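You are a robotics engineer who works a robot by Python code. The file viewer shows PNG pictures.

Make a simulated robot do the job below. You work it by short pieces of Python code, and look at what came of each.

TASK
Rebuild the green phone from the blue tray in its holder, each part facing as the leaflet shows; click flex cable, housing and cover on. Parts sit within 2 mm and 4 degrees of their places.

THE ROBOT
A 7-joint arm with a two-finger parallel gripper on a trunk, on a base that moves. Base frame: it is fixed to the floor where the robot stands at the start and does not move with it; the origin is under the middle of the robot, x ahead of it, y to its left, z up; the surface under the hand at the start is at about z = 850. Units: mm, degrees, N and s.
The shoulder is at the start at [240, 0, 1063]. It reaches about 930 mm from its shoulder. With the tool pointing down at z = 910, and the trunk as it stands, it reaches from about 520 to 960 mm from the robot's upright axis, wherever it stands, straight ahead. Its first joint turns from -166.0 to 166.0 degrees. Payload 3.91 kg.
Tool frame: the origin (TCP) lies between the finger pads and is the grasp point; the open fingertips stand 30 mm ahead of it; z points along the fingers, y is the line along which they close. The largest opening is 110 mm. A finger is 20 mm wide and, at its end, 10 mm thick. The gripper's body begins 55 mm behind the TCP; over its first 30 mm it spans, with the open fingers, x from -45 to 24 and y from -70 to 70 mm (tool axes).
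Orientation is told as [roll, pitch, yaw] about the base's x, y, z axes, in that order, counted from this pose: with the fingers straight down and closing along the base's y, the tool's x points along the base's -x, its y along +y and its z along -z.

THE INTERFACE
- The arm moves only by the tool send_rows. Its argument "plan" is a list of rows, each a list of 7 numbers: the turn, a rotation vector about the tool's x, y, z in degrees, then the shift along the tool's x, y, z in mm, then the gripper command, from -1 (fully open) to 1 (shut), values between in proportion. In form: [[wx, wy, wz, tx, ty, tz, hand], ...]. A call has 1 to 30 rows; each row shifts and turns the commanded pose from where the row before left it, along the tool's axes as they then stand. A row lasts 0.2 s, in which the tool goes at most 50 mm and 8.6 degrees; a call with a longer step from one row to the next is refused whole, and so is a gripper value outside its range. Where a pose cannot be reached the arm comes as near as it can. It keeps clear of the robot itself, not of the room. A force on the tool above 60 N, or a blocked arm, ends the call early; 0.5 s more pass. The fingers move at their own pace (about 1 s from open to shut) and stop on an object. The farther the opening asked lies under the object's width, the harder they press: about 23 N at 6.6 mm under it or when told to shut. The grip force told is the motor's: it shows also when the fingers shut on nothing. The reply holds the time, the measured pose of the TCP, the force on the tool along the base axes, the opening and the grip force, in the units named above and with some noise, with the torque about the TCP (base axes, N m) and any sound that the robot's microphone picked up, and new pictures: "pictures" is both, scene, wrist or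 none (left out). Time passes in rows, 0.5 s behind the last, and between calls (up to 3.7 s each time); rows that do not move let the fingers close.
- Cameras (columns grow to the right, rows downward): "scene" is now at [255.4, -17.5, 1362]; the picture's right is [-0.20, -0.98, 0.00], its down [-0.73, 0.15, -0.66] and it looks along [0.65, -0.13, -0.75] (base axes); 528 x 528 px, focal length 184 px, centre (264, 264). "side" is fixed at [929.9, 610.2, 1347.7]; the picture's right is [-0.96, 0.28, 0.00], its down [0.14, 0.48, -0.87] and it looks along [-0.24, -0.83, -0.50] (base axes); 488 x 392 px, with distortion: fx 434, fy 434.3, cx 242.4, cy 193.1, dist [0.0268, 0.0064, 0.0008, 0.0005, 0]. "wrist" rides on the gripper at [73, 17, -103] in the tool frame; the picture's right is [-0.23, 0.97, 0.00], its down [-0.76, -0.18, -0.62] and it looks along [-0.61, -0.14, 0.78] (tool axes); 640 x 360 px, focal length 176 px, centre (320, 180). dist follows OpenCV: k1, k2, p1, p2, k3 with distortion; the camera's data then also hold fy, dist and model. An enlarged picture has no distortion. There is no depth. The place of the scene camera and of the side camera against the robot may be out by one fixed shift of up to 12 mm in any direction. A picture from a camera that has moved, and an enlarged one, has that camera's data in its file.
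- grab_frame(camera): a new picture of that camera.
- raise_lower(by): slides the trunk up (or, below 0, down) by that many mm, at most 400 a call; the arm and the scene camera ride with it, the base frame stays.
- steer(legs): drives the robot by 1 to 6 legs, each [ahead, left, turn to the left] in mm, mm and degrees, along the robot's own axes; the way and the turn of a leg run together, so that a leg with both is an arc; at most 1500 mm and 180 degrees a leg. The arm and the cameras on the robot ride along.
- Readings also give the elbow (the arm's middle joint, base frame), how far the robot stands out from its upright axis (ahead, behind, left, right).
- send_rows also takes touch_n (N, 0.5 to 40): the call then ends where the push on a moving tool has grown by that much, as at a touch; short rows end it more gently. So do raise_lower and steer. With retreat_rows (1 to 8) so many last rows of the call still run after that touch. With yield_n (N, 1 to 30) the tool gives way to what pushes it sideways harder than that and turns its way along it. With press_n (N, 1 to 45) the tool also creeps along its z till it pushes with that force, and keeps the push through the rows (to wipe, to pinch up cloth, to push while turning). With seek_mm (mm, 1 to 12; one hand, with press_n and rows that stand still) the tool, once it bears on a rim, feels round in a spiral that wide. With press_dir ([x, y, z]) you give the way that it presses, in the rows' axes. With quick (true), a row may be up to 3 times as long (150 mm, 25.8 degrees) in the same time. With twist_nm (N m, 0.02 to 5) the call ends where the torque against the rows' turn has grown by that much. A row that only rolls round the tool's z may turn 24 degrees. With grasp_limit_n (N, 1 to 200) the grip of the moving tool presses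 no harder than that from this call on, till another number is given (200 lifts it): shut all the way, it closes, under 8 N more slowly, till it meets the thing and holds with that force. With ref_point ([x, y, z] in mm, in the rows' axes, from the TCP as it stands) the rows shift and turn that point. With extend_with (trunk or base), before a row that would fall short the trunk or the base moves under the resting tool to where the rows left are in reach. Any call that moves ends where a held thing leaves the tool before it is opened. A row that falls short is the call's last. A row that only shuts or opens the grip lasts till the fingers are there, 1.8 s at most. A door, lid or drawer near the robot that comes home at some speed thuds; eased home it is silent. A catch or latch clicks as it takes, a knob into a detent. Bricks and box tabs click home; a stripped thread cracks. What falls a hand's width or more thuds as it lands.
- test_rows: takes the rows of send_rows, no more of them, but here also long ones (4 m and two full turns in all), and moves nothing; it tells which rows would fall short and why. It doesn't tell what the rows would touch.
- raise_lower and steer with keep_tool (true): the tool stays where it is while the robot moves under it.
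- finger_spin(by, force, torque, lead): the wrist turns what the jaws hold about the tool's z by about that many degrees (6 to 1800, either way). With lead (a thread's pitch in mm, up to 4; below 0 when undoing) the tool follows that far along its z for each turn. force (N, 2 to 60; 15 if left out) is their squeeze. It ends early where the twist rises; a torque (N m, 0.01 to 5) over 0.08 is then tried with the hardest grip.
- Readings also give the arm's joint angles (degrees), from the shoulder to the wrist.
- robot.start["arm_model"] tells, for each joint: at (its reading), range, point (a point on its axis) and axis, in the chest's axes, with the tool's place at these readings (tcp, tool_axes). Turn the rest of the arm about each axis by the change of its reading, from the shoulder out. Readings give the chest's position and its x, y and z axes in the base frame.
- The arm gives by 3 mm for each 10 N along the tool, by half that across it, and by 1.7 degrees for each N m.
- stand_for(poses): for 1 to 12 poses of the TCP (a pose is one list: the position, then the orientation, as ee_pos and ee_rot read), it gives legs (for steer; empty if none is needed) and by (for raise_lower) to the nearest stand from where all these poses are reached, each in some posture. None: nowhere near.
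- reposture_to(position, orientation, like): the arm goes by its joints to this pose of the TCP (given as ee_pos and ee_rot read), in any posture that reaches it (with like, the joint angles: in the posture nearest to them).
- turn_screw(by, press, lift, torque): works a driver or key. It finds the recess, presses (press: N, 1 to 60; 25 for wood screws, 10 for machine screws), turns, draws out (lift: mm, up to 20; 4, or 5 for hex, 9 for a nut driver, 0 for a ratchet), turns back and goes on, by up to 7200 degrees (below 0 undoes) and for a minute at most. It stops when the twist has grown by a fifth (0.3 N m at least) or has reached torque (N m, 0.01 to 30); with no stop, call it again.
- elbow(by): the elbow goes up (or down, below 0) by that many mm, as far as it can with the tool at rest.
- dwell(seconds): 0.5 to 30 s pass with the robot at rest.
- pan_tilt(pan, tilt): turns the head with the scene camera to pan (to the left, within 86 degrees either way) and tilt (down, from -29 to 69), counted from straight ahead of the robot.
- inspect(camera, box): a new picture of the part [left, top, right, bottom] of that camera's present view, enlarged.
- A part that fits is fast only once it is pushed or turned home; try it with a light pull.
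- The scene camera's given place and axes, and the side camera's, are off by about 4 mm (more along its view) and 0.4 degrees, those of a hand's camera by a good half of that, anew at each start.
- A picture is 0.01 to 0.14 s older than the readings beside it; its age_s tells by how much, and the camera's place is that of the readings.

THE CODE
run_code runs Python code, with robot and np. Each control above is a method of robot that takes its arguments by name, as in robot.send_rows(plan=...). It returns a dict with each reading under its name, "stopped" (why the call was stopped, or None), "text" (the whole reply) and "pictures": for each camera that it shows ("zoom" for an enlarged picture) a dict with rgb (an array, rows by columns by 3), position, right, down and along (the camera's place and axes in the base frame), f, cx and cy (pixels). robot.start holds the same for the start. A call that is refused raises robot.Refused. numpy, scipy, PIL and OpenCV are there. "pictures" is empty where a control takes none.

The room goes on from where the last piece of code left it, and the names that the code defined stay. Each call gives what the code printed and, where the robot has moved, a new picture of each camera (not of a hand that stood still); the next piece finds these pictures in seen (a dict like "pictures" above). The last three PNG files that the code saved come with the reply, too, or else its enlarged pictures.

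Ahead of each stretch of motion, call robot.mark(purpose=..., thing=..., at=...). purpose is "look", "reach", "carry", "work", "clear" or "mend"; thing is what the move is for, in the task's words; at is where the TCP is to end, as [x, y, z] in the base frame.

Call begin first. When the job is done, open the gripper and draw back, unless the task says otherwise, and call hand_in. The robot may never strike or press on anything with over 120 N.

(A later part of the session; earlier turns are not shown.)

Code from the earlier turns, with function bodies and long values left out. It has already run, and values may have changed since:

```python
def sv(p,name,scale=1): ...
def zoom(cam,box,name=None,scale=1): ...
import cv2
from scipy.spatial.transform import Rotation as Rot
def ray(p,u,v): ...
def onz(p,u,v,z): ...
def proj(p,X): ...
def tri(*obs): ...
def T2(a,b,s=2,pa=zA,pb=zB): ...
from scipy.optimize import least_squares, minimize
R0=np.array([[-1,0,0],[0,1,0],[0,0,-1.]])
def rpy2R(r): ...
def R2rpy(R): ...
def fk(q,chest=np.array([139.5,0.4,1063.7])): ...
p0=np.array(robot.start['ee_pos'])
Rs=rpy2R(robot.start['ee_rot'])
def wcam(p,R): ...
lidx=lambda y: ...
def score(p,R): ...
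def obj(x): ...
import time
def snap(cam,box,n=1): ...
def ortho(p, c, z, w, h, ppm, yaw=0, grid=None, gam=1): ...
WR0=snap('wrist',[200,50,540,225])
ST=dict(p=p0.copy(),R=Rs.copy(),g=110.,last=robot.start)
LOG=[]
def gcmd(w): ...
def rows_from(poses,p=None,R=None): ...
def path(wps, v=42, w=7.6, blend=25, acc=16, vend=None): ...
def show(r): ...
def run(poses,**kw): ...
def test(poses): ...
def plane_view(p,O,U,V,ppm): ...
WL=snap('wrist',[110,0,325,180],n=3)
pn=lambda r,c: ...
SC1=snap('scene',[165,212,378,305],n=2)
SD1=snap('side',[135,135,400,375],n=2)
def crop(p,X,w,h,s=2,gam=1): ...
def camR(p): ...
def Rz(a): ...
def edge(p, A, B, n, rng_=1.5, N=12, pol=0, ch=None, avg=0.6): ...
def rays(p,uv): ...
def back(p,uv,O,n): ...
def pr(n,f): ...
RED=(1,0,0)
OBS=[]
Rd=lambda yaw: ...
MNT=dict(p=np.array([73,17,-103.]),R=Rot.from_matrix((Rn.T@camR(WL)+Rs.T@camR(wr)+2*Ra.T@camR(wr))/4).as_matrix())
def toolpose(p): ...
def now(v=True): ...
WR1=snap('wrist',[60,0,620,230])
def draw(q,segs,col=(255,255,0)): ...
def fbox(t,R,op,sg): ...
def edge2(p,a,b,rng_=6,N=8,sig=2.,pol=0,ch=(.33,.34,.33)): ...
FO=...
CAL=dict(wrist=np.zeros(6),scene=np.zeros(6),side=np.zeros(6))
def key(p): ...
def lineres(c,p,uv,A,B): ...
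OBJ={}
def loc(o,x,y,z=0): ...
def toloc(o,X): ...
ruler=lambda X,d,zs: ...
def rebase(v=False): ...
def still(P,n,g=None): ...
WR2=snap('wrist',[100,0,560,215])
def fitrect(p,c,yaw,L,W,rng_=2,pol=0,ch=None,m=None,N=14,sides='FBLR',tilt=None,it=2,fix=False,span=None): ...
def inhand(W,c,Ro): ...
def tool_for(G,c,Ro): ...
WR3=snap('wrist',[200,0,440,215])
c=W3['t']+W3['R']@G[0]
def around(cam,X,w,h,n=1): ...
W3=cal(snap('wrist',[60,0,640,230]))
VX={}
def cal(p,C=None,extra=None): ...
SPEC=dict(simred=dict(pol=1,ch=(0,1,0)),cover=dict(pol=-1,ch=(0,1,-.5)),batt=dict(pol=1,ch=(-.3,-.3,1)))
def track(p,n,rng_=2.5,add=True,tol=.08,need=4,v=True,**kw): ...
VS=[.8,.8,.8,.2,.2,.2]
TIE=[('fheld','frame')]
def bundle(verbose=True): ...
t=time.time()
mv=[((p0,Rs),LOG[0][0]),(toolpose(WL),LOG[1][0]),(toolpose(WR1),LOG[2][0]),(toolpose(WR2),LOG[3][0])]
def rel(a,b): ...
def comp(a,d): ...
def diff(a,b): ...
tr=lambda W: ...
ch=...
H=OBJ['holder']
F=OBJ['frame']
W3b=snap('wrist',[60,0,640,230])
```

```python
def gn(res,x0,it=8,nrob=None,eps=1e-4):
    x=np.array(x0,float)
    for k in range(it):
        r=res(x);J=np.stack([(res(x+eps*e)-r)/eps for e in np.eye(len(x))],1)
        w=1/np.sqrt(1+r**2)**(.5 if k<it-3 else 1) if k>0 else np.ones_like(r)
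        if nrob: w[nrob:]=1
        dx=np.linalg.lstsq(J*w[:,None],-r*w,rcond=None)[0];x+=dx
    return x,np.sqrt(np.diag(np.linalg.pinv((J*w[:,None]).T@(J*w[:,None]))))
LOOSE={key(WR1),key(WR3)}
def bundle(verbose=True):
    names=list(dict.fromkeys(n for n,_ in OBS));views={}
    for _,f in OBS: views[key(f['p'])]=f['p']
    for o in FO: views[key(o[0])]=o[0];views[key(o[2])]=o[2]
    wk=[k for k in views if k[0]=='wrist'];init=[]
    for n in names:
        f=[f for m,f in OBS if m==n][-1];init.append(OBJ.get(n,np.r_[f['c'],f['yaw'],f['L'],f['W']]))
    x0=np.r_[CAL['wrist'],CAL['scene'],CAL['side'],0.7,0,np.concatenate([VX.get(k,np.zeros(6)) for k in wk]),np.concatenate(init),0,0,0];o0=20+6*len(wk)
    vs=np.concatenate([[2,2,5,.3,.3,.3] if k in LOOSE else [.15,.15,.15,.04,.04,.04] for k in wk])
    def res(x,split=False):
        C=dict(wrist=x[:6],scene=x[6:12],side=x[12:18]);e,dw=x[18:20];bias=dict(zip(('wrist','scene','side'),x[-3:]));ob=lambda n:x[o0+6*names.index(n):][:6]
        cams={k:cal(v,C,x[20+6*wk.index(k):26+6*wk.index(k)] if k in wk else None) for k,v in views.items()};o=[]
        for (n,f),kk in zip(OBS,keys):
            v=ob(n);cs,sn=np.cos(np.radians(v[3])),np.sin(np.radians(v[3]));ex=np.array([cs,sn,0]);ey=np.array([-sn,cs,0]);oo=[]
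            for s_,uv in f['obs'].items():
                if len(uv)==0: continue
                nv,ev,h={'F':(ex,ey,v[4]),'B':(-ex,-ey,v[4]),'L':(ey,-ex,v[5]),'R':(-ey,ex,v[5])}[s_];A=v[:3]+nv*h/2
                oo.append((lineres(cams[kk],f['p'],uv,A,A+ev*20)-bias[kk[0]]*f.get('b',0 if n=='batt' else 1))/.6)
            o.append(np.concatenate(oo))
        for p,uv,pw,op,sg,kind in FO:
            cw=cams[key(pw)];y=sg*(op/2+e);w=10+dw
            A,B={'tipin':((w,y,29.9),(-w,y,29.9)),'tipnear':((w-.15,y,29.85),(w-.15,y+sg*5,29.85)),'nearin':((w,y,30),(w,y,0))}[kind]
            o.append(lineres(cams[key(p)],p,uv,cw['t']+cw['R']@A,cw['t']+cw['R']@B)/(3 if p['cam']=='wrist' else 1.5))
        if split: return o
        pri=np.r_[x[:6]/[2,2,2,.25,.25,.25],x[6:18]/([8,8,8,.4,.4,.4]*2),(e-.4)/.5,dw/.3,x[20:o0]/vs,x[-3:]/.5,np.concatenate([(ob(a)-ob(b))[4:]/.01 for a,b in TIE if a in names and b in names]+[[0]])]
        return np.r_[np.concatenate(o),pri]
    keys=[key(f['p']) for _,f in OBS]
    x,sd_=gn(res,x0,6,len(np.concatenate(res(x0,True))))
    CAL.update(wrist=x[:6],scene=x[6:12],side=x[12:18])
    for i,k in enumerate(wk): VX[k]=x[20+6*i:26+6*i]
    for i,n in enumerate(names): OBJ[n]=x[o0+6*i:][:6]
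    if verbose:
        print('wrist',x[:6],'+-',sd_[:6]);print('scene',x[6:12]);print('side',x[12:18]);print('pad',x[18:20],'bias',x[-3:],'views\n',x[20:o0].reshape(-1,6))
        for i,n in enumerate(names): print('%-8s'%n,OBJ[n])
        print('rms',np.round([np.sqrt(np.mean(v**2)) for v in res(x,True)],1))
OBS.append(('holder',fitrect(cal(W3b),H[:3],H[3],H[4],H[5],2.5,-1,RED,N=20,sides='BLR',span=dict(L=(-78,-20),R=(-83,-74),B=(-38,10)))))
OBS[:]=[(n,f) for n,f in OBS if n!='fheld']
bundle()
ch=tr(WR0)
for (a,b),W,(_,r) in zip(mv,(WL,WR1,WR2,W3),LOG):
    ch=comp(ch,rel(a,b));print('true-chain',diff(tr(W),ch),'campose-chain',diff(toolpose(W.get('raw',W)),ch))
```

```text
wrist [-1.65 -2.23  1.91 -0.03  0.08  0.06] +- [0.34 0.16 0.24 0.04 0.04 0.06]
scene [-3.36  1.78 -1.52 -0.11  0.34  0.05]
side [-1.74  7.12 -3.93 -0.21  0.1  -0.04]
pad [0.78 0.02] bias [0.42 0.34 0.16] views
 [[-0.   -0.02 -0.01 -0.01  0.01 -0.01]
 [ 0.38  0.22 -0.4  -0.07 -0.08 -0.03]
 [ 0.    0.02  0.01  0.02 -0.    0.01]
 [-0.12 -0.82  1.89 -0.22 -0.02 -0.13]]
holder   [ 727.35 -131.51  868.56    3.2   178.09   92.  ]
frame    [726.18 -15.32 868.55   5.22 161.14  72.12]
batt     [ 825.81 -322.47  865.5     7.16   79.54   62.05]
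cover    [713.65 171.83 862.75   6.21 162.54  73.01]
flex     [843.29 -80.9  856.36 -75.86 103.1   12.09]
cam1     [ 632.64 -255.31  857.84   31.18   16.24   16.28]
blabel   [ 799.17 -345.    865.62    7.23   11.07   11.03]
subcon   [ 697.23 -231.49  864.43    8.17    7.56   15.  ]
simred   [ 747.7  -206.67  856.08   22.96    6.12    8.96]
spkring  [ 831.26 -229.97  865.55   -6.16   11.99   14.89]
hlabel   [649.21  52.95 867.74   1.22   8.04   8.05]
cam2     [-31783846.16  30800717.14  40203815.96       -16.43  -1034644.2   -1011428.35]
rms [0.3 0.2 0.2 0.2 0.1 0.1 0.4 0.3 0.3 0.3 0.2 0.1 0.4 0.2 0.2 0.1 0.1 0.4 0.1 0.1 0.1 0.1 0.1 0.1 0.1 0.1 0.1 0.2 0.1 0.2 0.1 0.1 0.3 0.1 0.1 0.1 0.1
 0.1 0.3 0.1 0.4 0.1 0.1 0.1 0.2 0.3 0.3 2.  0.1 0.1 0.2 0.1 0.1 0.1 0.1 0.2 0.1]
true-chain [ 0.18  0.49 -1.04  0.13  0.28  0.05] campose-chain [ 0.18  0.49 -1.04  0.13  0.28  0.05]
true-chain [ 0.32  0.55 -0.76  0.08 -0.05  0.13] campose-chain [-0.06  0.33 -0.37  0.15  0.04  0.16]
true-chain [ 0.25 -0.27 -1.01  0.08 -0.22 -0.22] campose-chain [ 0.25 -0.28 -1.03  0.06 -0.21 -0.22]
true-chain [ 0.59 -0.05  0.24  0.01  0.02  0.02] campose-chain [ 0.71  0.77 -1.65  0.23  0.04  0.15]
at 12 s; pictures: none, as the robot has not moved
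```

```python
OBS[:]=[(n,f) for n,f in OBS if n!='cam2'];OBJ['cam2']=np.array([650.2,-402,857.9,-16.4,12.3,12.3])
H=OBJ['holder'];F=OBJ['frame']
ST.update(p=ch[0],R=ch[1])
W2=cal(WR2);ff=pr('frame',fitrect(W2,F[:3],F[3]-.2,F[4],F[5],1.8,-1,RED,N=20,sides='BLR',span=dict(L=(-70,50),R=(-70,50))))
G=inhand(W2,ff['c'],Rz(ff['yaw']));print(G[0])
tp,tR=tool_for(G,loc(H,0,0,8),Rz(H[3]));print(tp,R2rpy(tR),ST['p'],R2rpy(ST['R']))
r=run(still(path([(tp+[-.5,-.2,3.2],tR,None)],v=2,acc=2),3))
now()
W4=cal(snap('wrist',[200,0,440,215]));c=W4['t']+W4['R']@G[0]
ff=pr('frame',fitrect(W4,c,H[3],F[4],F[5],1.,-1,RED,N=20,sides='BLR',span=dict(L=(-70,50),R=(-70,50))));print(c)
fh=pr('holder',fitrect(W4,H[:3],H[3],H[4],H[5],2.5,-1,RED,N=20,sides='BLR',span=dict(L=(-78,-20),R=(-83,-74),B=(-38,10))));print(H)
sv(around('side',c,125,60),'a.png',1.5)
```

```text
frame      [726.08 -16.22 868.55] yaw 5.10 L 161.14 W 72.15 rms 0.01 {'B': 20, 'L': 20, 'R': 20}
[ 0.06  0.05 23.81]
[ 727.31 -131.52  900.37] [-0.09 -0.25  3.03] [ 727.18 -131.33  906.64] [-0.16 -0.03  3.3 ]
t 13.2 pos [726.7, -131.6, 902.0] rot [-0.1, -0.2, 2.9] F [0.3, 1.4, 0.0] M [-0.01, -0.01, 0.02] open 72.1 gf 13.8 q [-36.4, 95.2, 87.7, 102.5, 84.6, 91.0, 110.7]  
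    mean force: [-0.08, 0.24, -0.42]
    joints allow a turn about the tool's z of: [60.0, -290.0]
   cmd [ 726.81 -131.72  903.57] [-0.09 -0.25  3.03] err [-0.11  0.12 -1.57] [-0.01  0.05 -0.13]
   cam-pose [ 728.05 -131.2   902.64] [ 0.04 -0.2   3.06] minus cmd [ 1.24  0.52 -0.93] [0.13 0.06 0.03]
frame      [ 728.07 -131.11  878.83] yaw 3.23 L 161.14 W 72.13 rms 0.02 {'B': 20, 'L': 20, 'R': 20}
[ 728.07 -131.13  878.83]
holder     [ 727.87 -130.9   868.56] yaw 3.26 L 178.09 W 92.27 rms 0.01 {'B': 19, 'L': 20, 'R': 20}
[ 727.35 -131.51  868.56    3.2   178.09   92.  ]
at 13 s; pictures: scene, wrist, side, a.png
```

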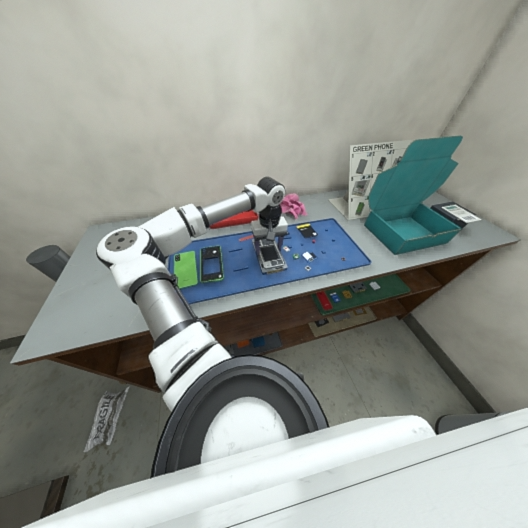

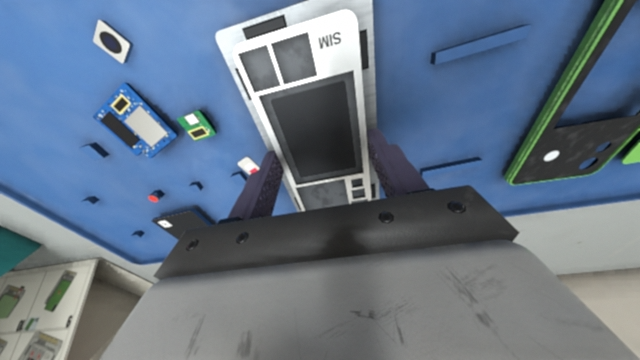

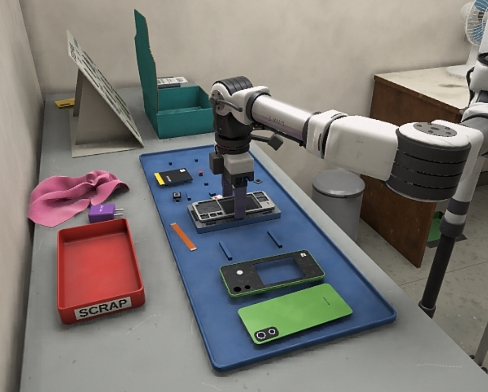

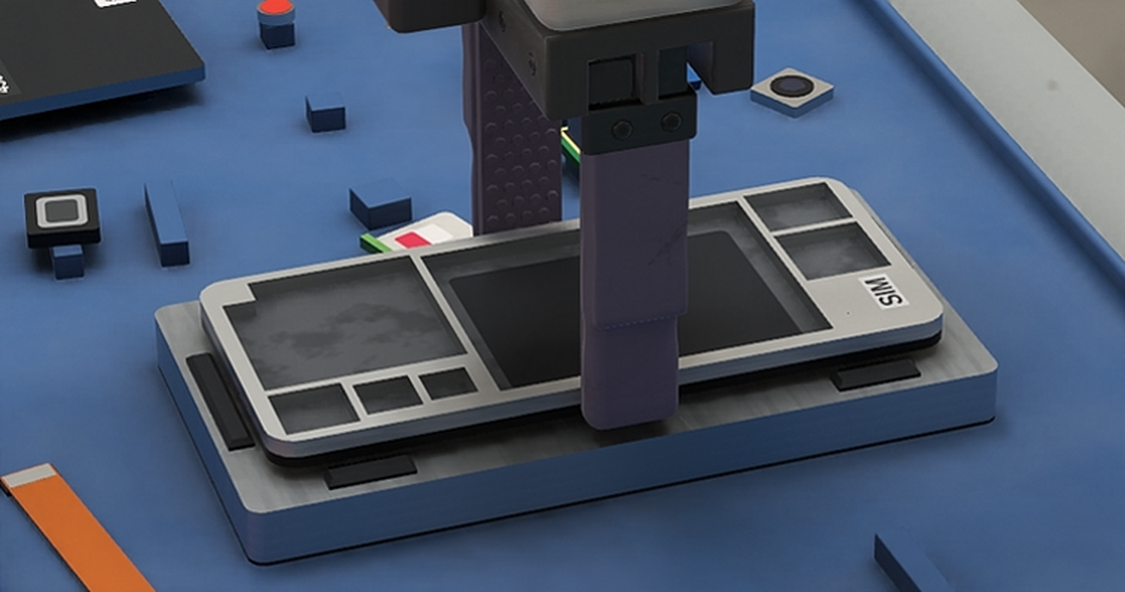

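```python
r=run(still(path([(ST['p']+[-.15,.1,-2.8],None,None)],v=1.2,acc=2),3))
now()
W5=cal(snap('wrist',[60,0,440,215]));c=W5['t']+W5['R']@G[0]
ff=pr('frame',fitrect(W5,c,H[3],F[4],F[5],1.,-1,RED,N=20,sides='BLR',span=dict(L=(-70,50),R=(-70,50))));print(c)
fh=pr('holder',fitrect(W5,H[:3],H[3],H[4],H[5],2.5,-1,RED,N=20,sides='BLR',span=dict(L=(-78,-20),R=(-83,-74),B=(-38,10))));print(H)
D5=around('side',c,125,60);sv(D5,'a.png',1.5)
pr('side',fitrect(D5,loc(H,0,0,8),H[3],F[4],F[5],1.5,-1,RED,N=20));
sv(crop(W5,(683,-280,863),480,420,2.5),'b.png')
```

```text
t 14.5 pos [727.8, -132.0, 900.3] rot [-0.1, -0.2, 2.9] F [0.8, -0.7, -1.0] M [0.01, 0.0, 0.02] open 72.1 gf 13.6 q [-36.5, 95.0, 87.9, 102.6, 84.8, 90.8, 110.7]  
    mean force: [-0.19, 0.08, -0.84]
    joints allow a turn about the tool's z of: [60.0, -290.0]
   cmd [ 726.66 -131.62  900.77] [-0.09 -0.25  3.03] err [ 1.14 -0.38 -0.47] [-0.01  0.05 -0.13]
   cam-pose [ 727.01 -131.83  899.12] [-0.12 -0.22  3.02] minus cmd [ 0.35 -0.21 -1.65] [-0.02  0.02 -0.01]
frame      [ 727.04 -131.83  875.31] yaw 3.18 L 161.14 W 72.14 rms 0.02 {'B': 20, 'L': 20, 'R': 20}
[ 727.04 -131.83  875.31]
holder     [ 727.01 -131.52  868.56] yaw 3.22 L 178.09 W 91.25 rms 0.00 {'B': 18, 'L': 20, 'R': 20}
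[ 727.35 -131.51  868.56    3.2   178.09   92.  ]
side       [ 727.56 -131.55  876.56] yaw 3.22 L 161.31 W 72.40 rms 0.04 {'F': 20, 'B': 20, 'L': 17, 'R': 14}
at 15 s; pictures: scene, wrist, side, a.png, b.png
```

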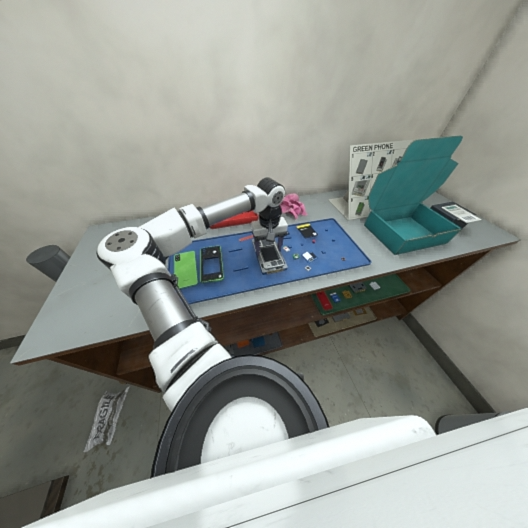

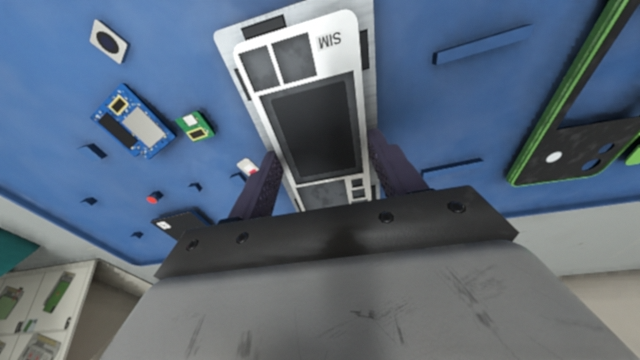

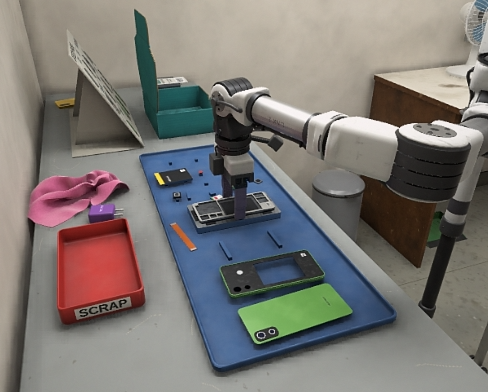

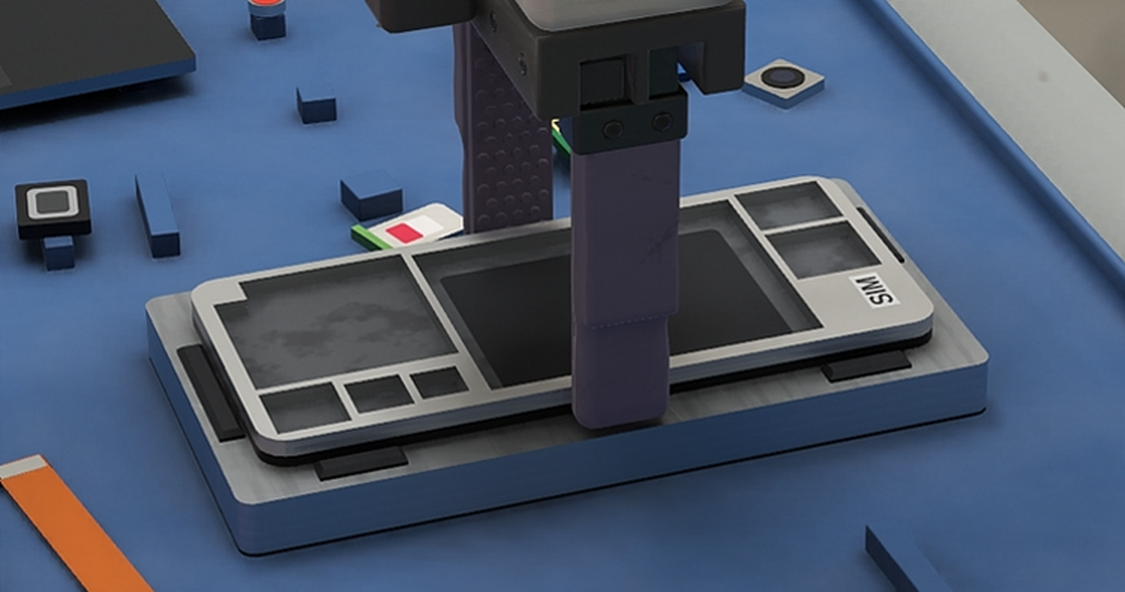

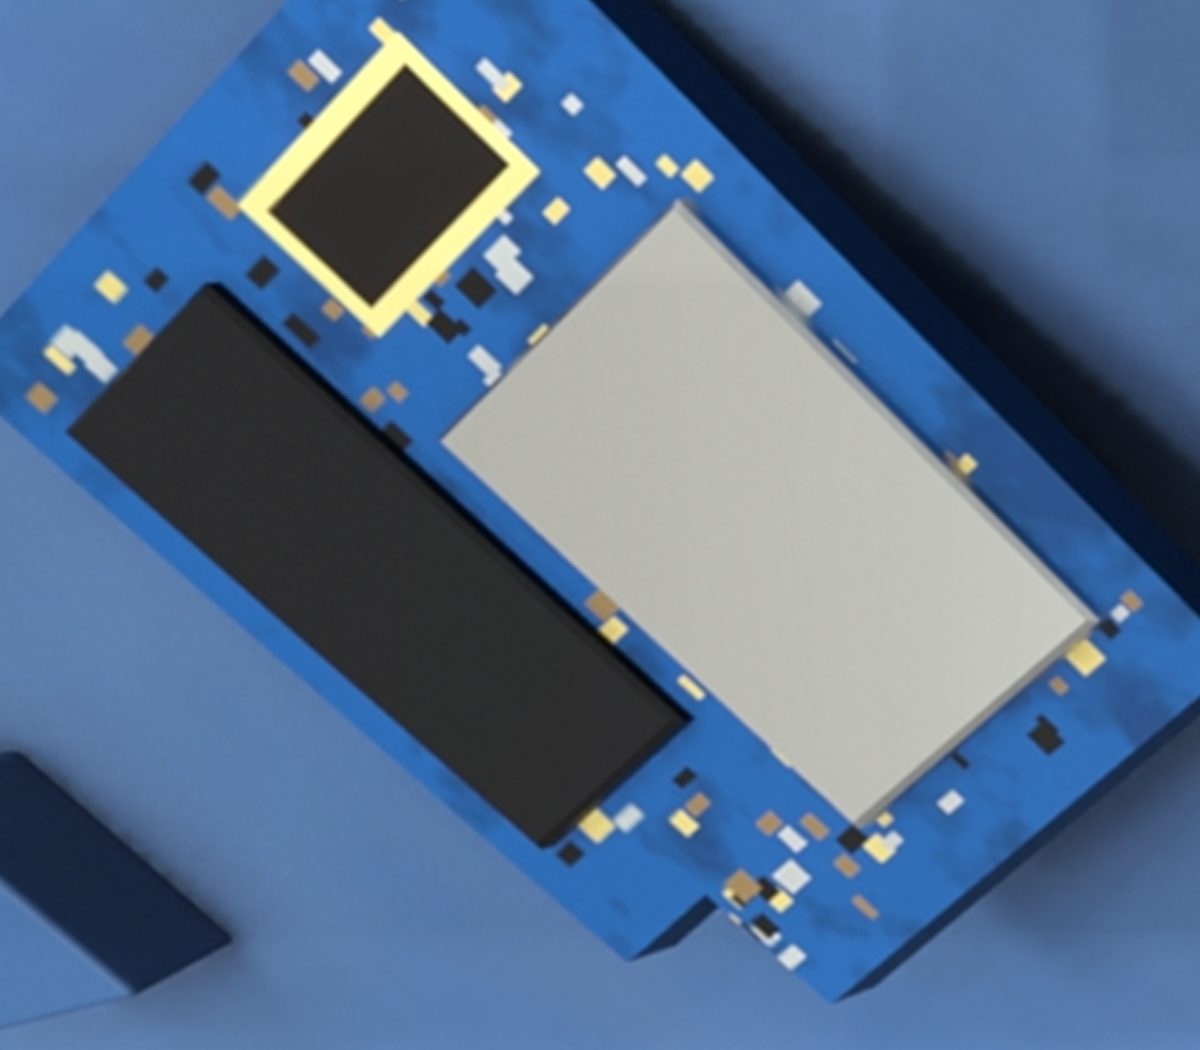

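```python
def occl(p,op):
    # mask of picture area hidden by the gripper
    m=np.zeros(p['rgb'].shape[:2],np.uint8);t,R=p['t'],p['R']
    bx=[((-11.5,11.5),(s*(op/2-.5),s*(op/2+12)),(-55,31)) for s in(1,-1)]+[((-11.5,11.5),(s*(op/2-.5),s*(op/2+17)),(-55,8)) for s in(1,-1)]+[((-45,25),(-72,72),(-54,-75))]
    if p['cam']!='wrist': bx.append(((-45,105),(-72,72),(-75,-200)))
    for b in bx:
        X=np.array([[x,y,z] for x in b[0] for y in b[1] for z in b[2]])@R.T+t
        cv2.fillConvexPoly(m,cv2.convexHull(proj(p,X).clip(-2e4,2e4).astype(np.int32)),1)
    return m
def rectsegs(c,R,L,W,pol=-1,ch=RED,m=None,sides='FBLR',b=None):
    ex,ey,ez=R.T;mm=m if m is not None else .18*min(L,W);o=[]
    for s_,nv,ev,h,l in(('F',ex,ey,L,W),('B',-ex,-ey,L,W),('L',ey,-ex,W,L),('R',-ey,ex,W,L)):
        if s_ in sides: o.append(dict(A=c+nv*h/2-ev*(l/2-mm),B=c+nv*h/2+ev*(l/2-mm),n=nv,pol=pol,ch=ch,b=-pol if b is None else b))
    return o
def osegs(n):
    o=OBJ[n];k=dict(pol=-1,ch=RED);k.update(SPEC.get(n,{}));return [dict(s,name=n) for s in rectsegs(o[:3],Rz(o[3]),o[4],o[5],**k)]
BIAS=dict(wrist=.42,scene=.34,side=.16)
def collect(p,segs,rng_,msk=None,step=3):
    out=[]
    for s in segs:
        if min((s['A']-p['position'])@p['along'],(s['B']-p['position'])@p['along'])<20: continue
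        N=int(np.clip(np.linalg.norm(s['B']-s['A'])/step,6,24));E=edge(p,s['A'],s['B'],s['n'],rng_,N,s['pol'],s['ch'],avg=.4)
        if len(E)==0: continue
        iy,ix=E[:,1].astype(int),E[:,0].astype(int);ok=E[:,3]>.4*E[:,3].max()
        if msk is not None: ok&=msk[iy,ix]==0
        if ok.sum()>=3: out.append((s,E[ok,:2]))
    return out
LM=['holder','batt','cover','flex','cam1','blabel','subcon','simred','spkring','hlabel']
def localize(p,op=None,lm=None,v=True,r0=2.2):
    op=ST['last']['opening'] if op is None else op;segs=[s for n in (lm or LM) for s in osegs(n)];x=VX.get(key(p),np.zeros(6))
    for rg in (r0,.8,.5):
        q=cal(p,extra=x);ob=collect(q,segs,rg,occl(q,op))
        def res(x):
            c=cal(p,extra=x);return np.r_[np.concatenate([(lineres(c,p,uv,s['A'],s['B'])-BIAS['wrist']*s['b'])/.6 for s,uv in ob]),x/[.6,.6,.7,.12,.12,.12]]
        x,sd_=gn(res,x,7,len(res(x))-6)
    rr=res(x)[:-6];VX[key(p)]=x;q=cal(p)
    if v: print('   true',q['t'],R2rpy(q['R']),'sd',sd_[:3],'minus cmd',diff((q['t'],q['R']),(ST['p'],ST['R'])),'inl %d/%d'%((abs(rr)<1.5).sum(),len(rr)),'med %.2f'%np.median(abs(rr)),sorted({s['name'] for s,_ in ob}))
    return q
W4=localize(W4,lm=['holder','subcon','simred']);W5=localize(W5)
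def fitmodel(views,model,c,R,rngs=(1.5,.6,.4),free=None,pri=(5,5,5,10,10,10),v=True):
    # model: list of dict(x,y,z,L,W,+rectsegs keywords); free: list of (index,key)
    free=free or [];model=[dict(m) for m in model];c0,R0_=np.array(c,float),R
    x=np.r_[np.zeros(6),[model[i][k] for i,k in free]];x00=x.copy()
    def build(x):
        for (i,k),val in zip(free,x[6:]): model[i][k]=val
        c=c0+x[:3];R=Rot.from_rotvec(x[3:6],degrees=True).as_matrix()@R0_
        return c,R,[s for m in model for s in rectsegs(c+R@[m['x'],m['y'],m['z']],R,m['L'],m['W'],**{k:m[k] for k in('pol','ch','m','sides','b') if k in m})]
    for rg in rngs:
        segs=build(x)[2]
        for i,s in enumerate(segs): s['i']=i
        ob=[(p,s['i'],uv) for p,msk in views for s,uv in collect(p,segs,rg,msk,step=1.5)]
        def res(x):
            sg=build(x)[2];return np.r_[np.concatenate([(lineres(p,p,uv,sg[i]['A'],sg[i]['B'])-BIAS[p['cam']]*sg[i]['b'])/.5 for p,i,uv in ob]),x[:6]/pri,(x[6:]-x00[6:])/2]
        x,sd_=gn(res,x,6,len(res(x))-len(x))
    rr=res(x)[:-len(x)];c,R,_=build(x)
    if v: print('   part',c,'rpy',Rot.from_matrix(R).as_euler('xyz',degrees=True),'sd',sd_[:6],'inl %d/%d'%((abs(rr)<1.5).sum(),len(rr)),'med %.2f'%np.median(abs(rr)))
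    return c,R,model
def outline(c,R,model): return [np.array([c+R@[m['x']+a*m['L']/2,m['y']+b*m['W']/2,m['z']] for a,b in((1,1),(1,-1),(-1,-1),(-1,1),(1,1))]) for m in model]
def op2(px,py): return np.array([745+140-py/4.4,-290+130-px/4.4,865])
cs=[tri((cal(WR0),*proj(cal(WR0),op2(*a))[0]),(cal(SD1),*proj(cal(SD1),op2(*b))[0]))[0] for a,b in(((424,843),(433,847)),((516,803),(540,817)),((550,913),(543,908)),((459,953),(436,938)),((398,828),(410,826)),((464,1034),(414,995)),((652,950),(634,934)),((490,968),(458,950)),((559,972),(531,953)),((541,838),(551,845)),((636,932),(626,922)))]
ey=cs[0]-cs[1]+cs[3]-cs[2];ex=cs[0]-cs[3]+cs[1]-cs[2];ez=np.cross(ex,ey);ex/=np.linalg.norm(ex);ez/=np.linalg.norm(ez);Rb=np.array([ex,np.cross(ez,ex),ez]).T;cb=(cs[4]+cs[6])/2
print(cb,Rot.from_matrix(Rb).as_euler('xyz',degrees=True));print((np.array(cs)-cb)@Rb)
```

```text
true [ 727.44 -131.69  902.4 ] [-0.15 -0.2   3.  ] sd [0.06 0.06 0.07] minus cmd [ 0.78 -0.07  1.63 -0.06  0.05 -0.03] inl 46/46 med 0.07 ['holder', 'subcon']
   true [ 727.44 -131.62  900.33] [-0.2  -0.23  2.99] sd [0.05 0.04 0.06] minus cmd [ 0.78  0.   -0.44 -0.1   0.01 -0.04] inl 83/83 med 0.09 ['cam1', 'holder', 'subcon']
[ 684.14 -280.18  863.75] [-5.64 -9.89 21.48]
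[[ 17.13  19.06   1.18]
 [ 17.33  -2.73   1.14]
 [ -7.37  -2.74   1.18]
 [ -7.8   19.07   1.14]
 [ 22.95  22.64   0.1 ]
 [-24.1   22.48  -0.38]
 [-22.95 -22.64  -0.1 ]
 [-13.48  13.53   0.58]
 [-19.88  -1.14   0.43]
 [  8.37  -5.73   0.67]
 [-18.11 -20.07   0.56]]
at 15 s; pictures: none, as the robot has not moved
```

```python
Mb=[dict(x=0,y=0,z=0,L=46.5,W=46,pol=0,ch=None,m=10,b=0),dict(x=4.8,y=8.15,z=1.1,L=24.8,W=21.8),dict(x=-16.7,y=6.2,z=.4,L=7.5,W=15),dict(x=-4.9,y=-12.9,z=.8,L=26.5,W=14.3,pol=1,ch=(0,0,1))]
vw=[(cal(p),None) for p in(WR0,SD1,SC1,W5)]
cb,Rb,Mb=fitmodel(vw,Mb,cb,Rb,free=[(0,'L'),(0,'W')]+[(i,k) for i in(1,2,3) for k in 'xyzLW'])
for m in Mb: print({k:round(float(m[k]),2) for k in 'xyzLW'})
def ov(p,c,R,M,w,h,s,extra=[],gam=.8): return draw(crop(p,c,w,h,s,gam),outline(c,R,M)+extra,(255,0,0))
rul=[np.array([cb+Rb@[-10,23,-z],cb+Rb@[-7,23,-z]]) for z in range(6)]
sv(np.hstack([ov(cal(SD1),cb,Rb,Mb,170,130,5,rul),ov(cal(WR0),cb,Rb,Mb,162.5,162.5,4)]),'a.png')
sv(ov(W5,cb,Rb,Mb,620,560,1.6,rul),'b.png')
```

```text
part [ 683.24 -280.06  863.51] rpy [ -5.36 -10.5   22.62] sd [0.02 0.04 0.03 0.12 0.09 0.08] inl 508/509 med 0.18
{'x': 0.0, 'y': 0.0, 'z': 0.0, 'L': 46.84, 'W': 46.37}
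{'x': 5.58, 'y': 7.94, 'z': 0.8, 'L': 24.73, 'W': 21.89}
{'x': -15.81, 'y': 5.98, 'z': 0.03, 'L': 7.49, 'W': 14.95}
{'x': -4.49, 'y': -12.89, 'z': 0.61, 'L': 27.55, 'W': 15.03}
at 15 s; pictures: a.png, b.png
```

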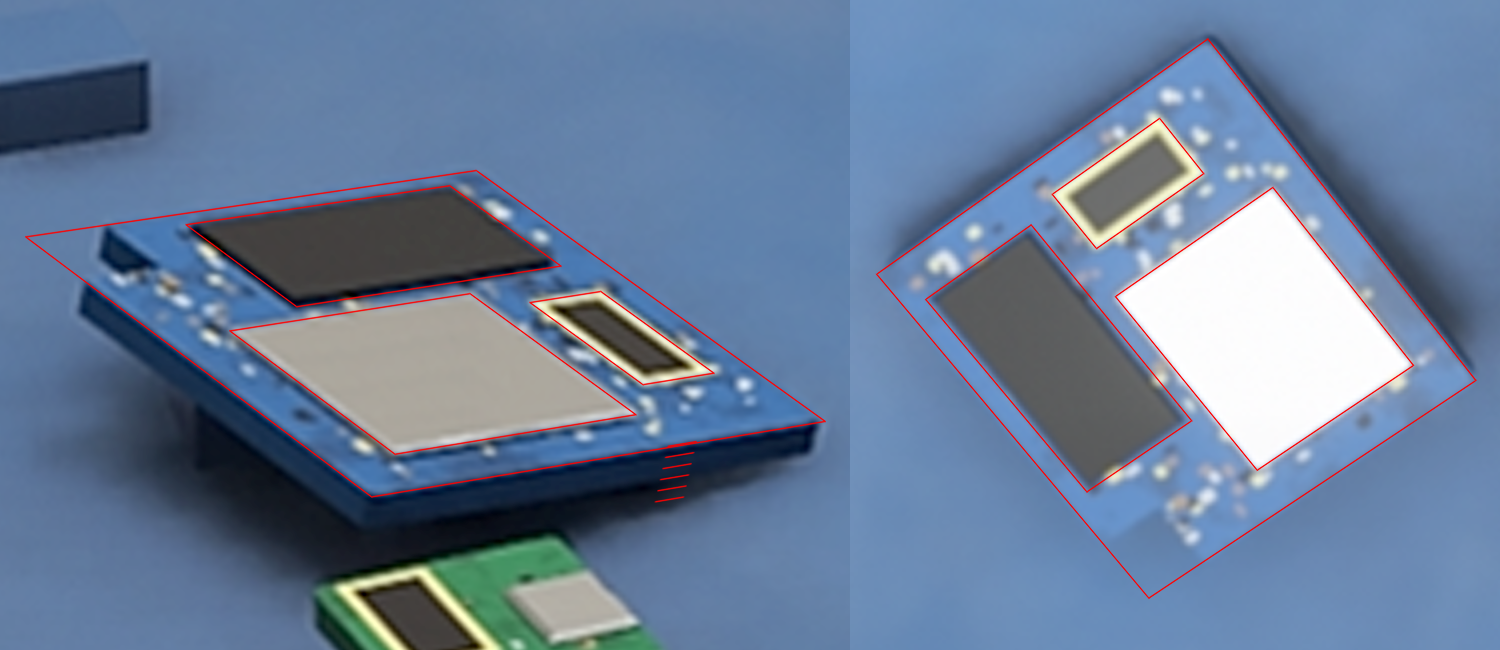

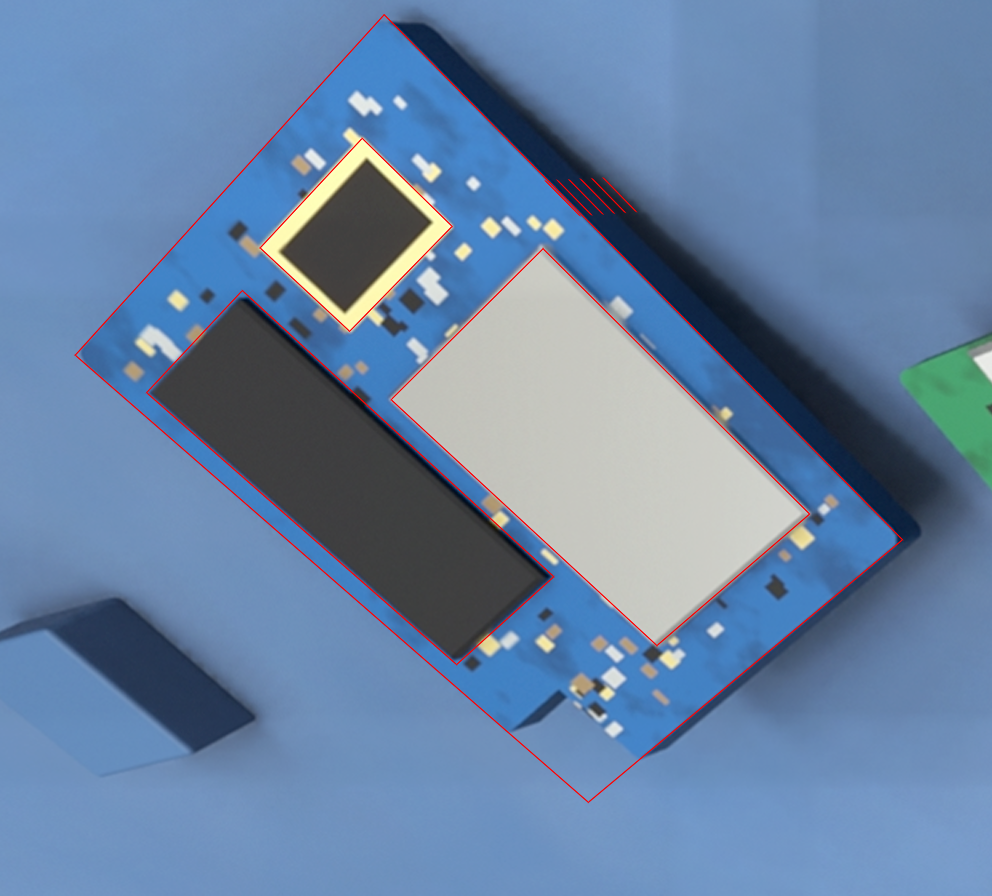

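```python
ERR=np.array([.7,0,-.8,-.08,0,0])
def cmd_for(p,R,E=None):
    E=ERR if E is None else E;return np.array(p)-E[:3],Rot.from_rotvec(-E[3:],degrees=True).as_matrix()@R
def grasp_pose(c,Ro,depth,yaw=0,off=(0,0)): return np.array(c)+Ro@[off[0],off[1],30-depth],Ro@Rz(yaw)@R0
def look(box=[0,0,640,250],op=None,lm=None,upd=True):
    global ERR
    W=localize(snap('wrist',box),op,lm)
    if upd: ERR=diff((W['t'],W['R']),(ST['p'],ST['R']))
    return W
robot.mark(purpose='clear',thing='phone frame',at=(ST['p']+[0,0,25]).tolist())
r=run(still([],1,81))
gp,gR=cmd_for(*grasp_pose(cb,Rb,1.9));n=Rb[:,2]
robot.mark(purpose='reach',thing='main board',at=gp.tolist())
r=run(still(path([(ST['p']+[0,0,32],None,81),(gp+n*42,gR,54),(gp+n*7,None,54)],v=30,acc=8,blend=18),3))
W6=look()
OBJ['frame']=np.r_[loc(H,0,0,8),H[3],161.1,72.1];OBS[:]=[('frame0' if n_=='frame' else n_,f) for n_,f in OBS];OBJ['frame0']=F.copy();TIE=[('frame','frame0')]
D6=around('side',OBJ['frame'][:3],125,60,2);C6=around('scene',OBJ['frame'][:3],80,80,2)
for p in (W6,D6,C6): track(p,'frame',1,need=3,N=24)
cb2,Rb2,_=fitmodel([(W6,occl(W6,54))],Mb,cb,Rb)
sv(ov(W6,cb2,Rb2,Mb,800,600,1.4),'a.png');sv(D6,'b.png',1.5)
```

```text
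t 15.3 pos [727.8, -132.0, 900.3] rot [-0.1, -0.2, 2.9] F [-0.3, 0.2, 0.3] M [-0.02, 0.02, -0.01] open 81.0 gf 0.0 q [-36.5, 95.0, 87.9, 102.5, 84.8, 90.8, 110.7]  
    mean force: [-0.05, 0.03, -0.31]
    joints allow a turn about the tool's z of: [60.0, -290.0]
   cmd [ 726.66 -131.62  900.77] [-0.09 -0.25  3.03] err [ 1.14 -0.38 -0.47] [-0.01  0.05 -0.13]
t 18.4 pos [675.4, -279.7, 896.4] rot [-5.2, -10.6, 22.7] F [0.3, 0.0, 0.4] M [0.0, -0.02, -0.02] open 53.8 gf 0.0 q [-19.0, 97.9, 90.7, 107.7, 94.5, 85.8, 68.6]  
    mean force: [0.01, 0.3, 0.19]
    joints allow a turn about the tool's z of: [100.0, -250.0]
   cmd [ 675.4  -279.48  898.67] [ -5.28 -10.53  22.6 ] err [-0.   -0.22 -2.27] [ 0.1  -0.03  0.11]
   true [ 675.63 -279.87  897.88] [ -5.3  -10.66  22.69] sd [0.1  0.04 0.21] minus cmd [ 0.23 -0.39 -0.79  0.04 -0.13  0.08] inl 51/51 med 0.22 ['cam1', 'holder']
   scene frame [-0.76  0.03] dyaw -0.06 161.51 72.26
   part [ 683.6  -279.97  862.9 ] rpy [ -5.01 -11.14  22.72] sd [0.06 0.02 0.07 0.14 0.12 0.09] inl 109/148 med 0.37
at 18 s; pictures: scene, wrist, side, a.png, b.png
```

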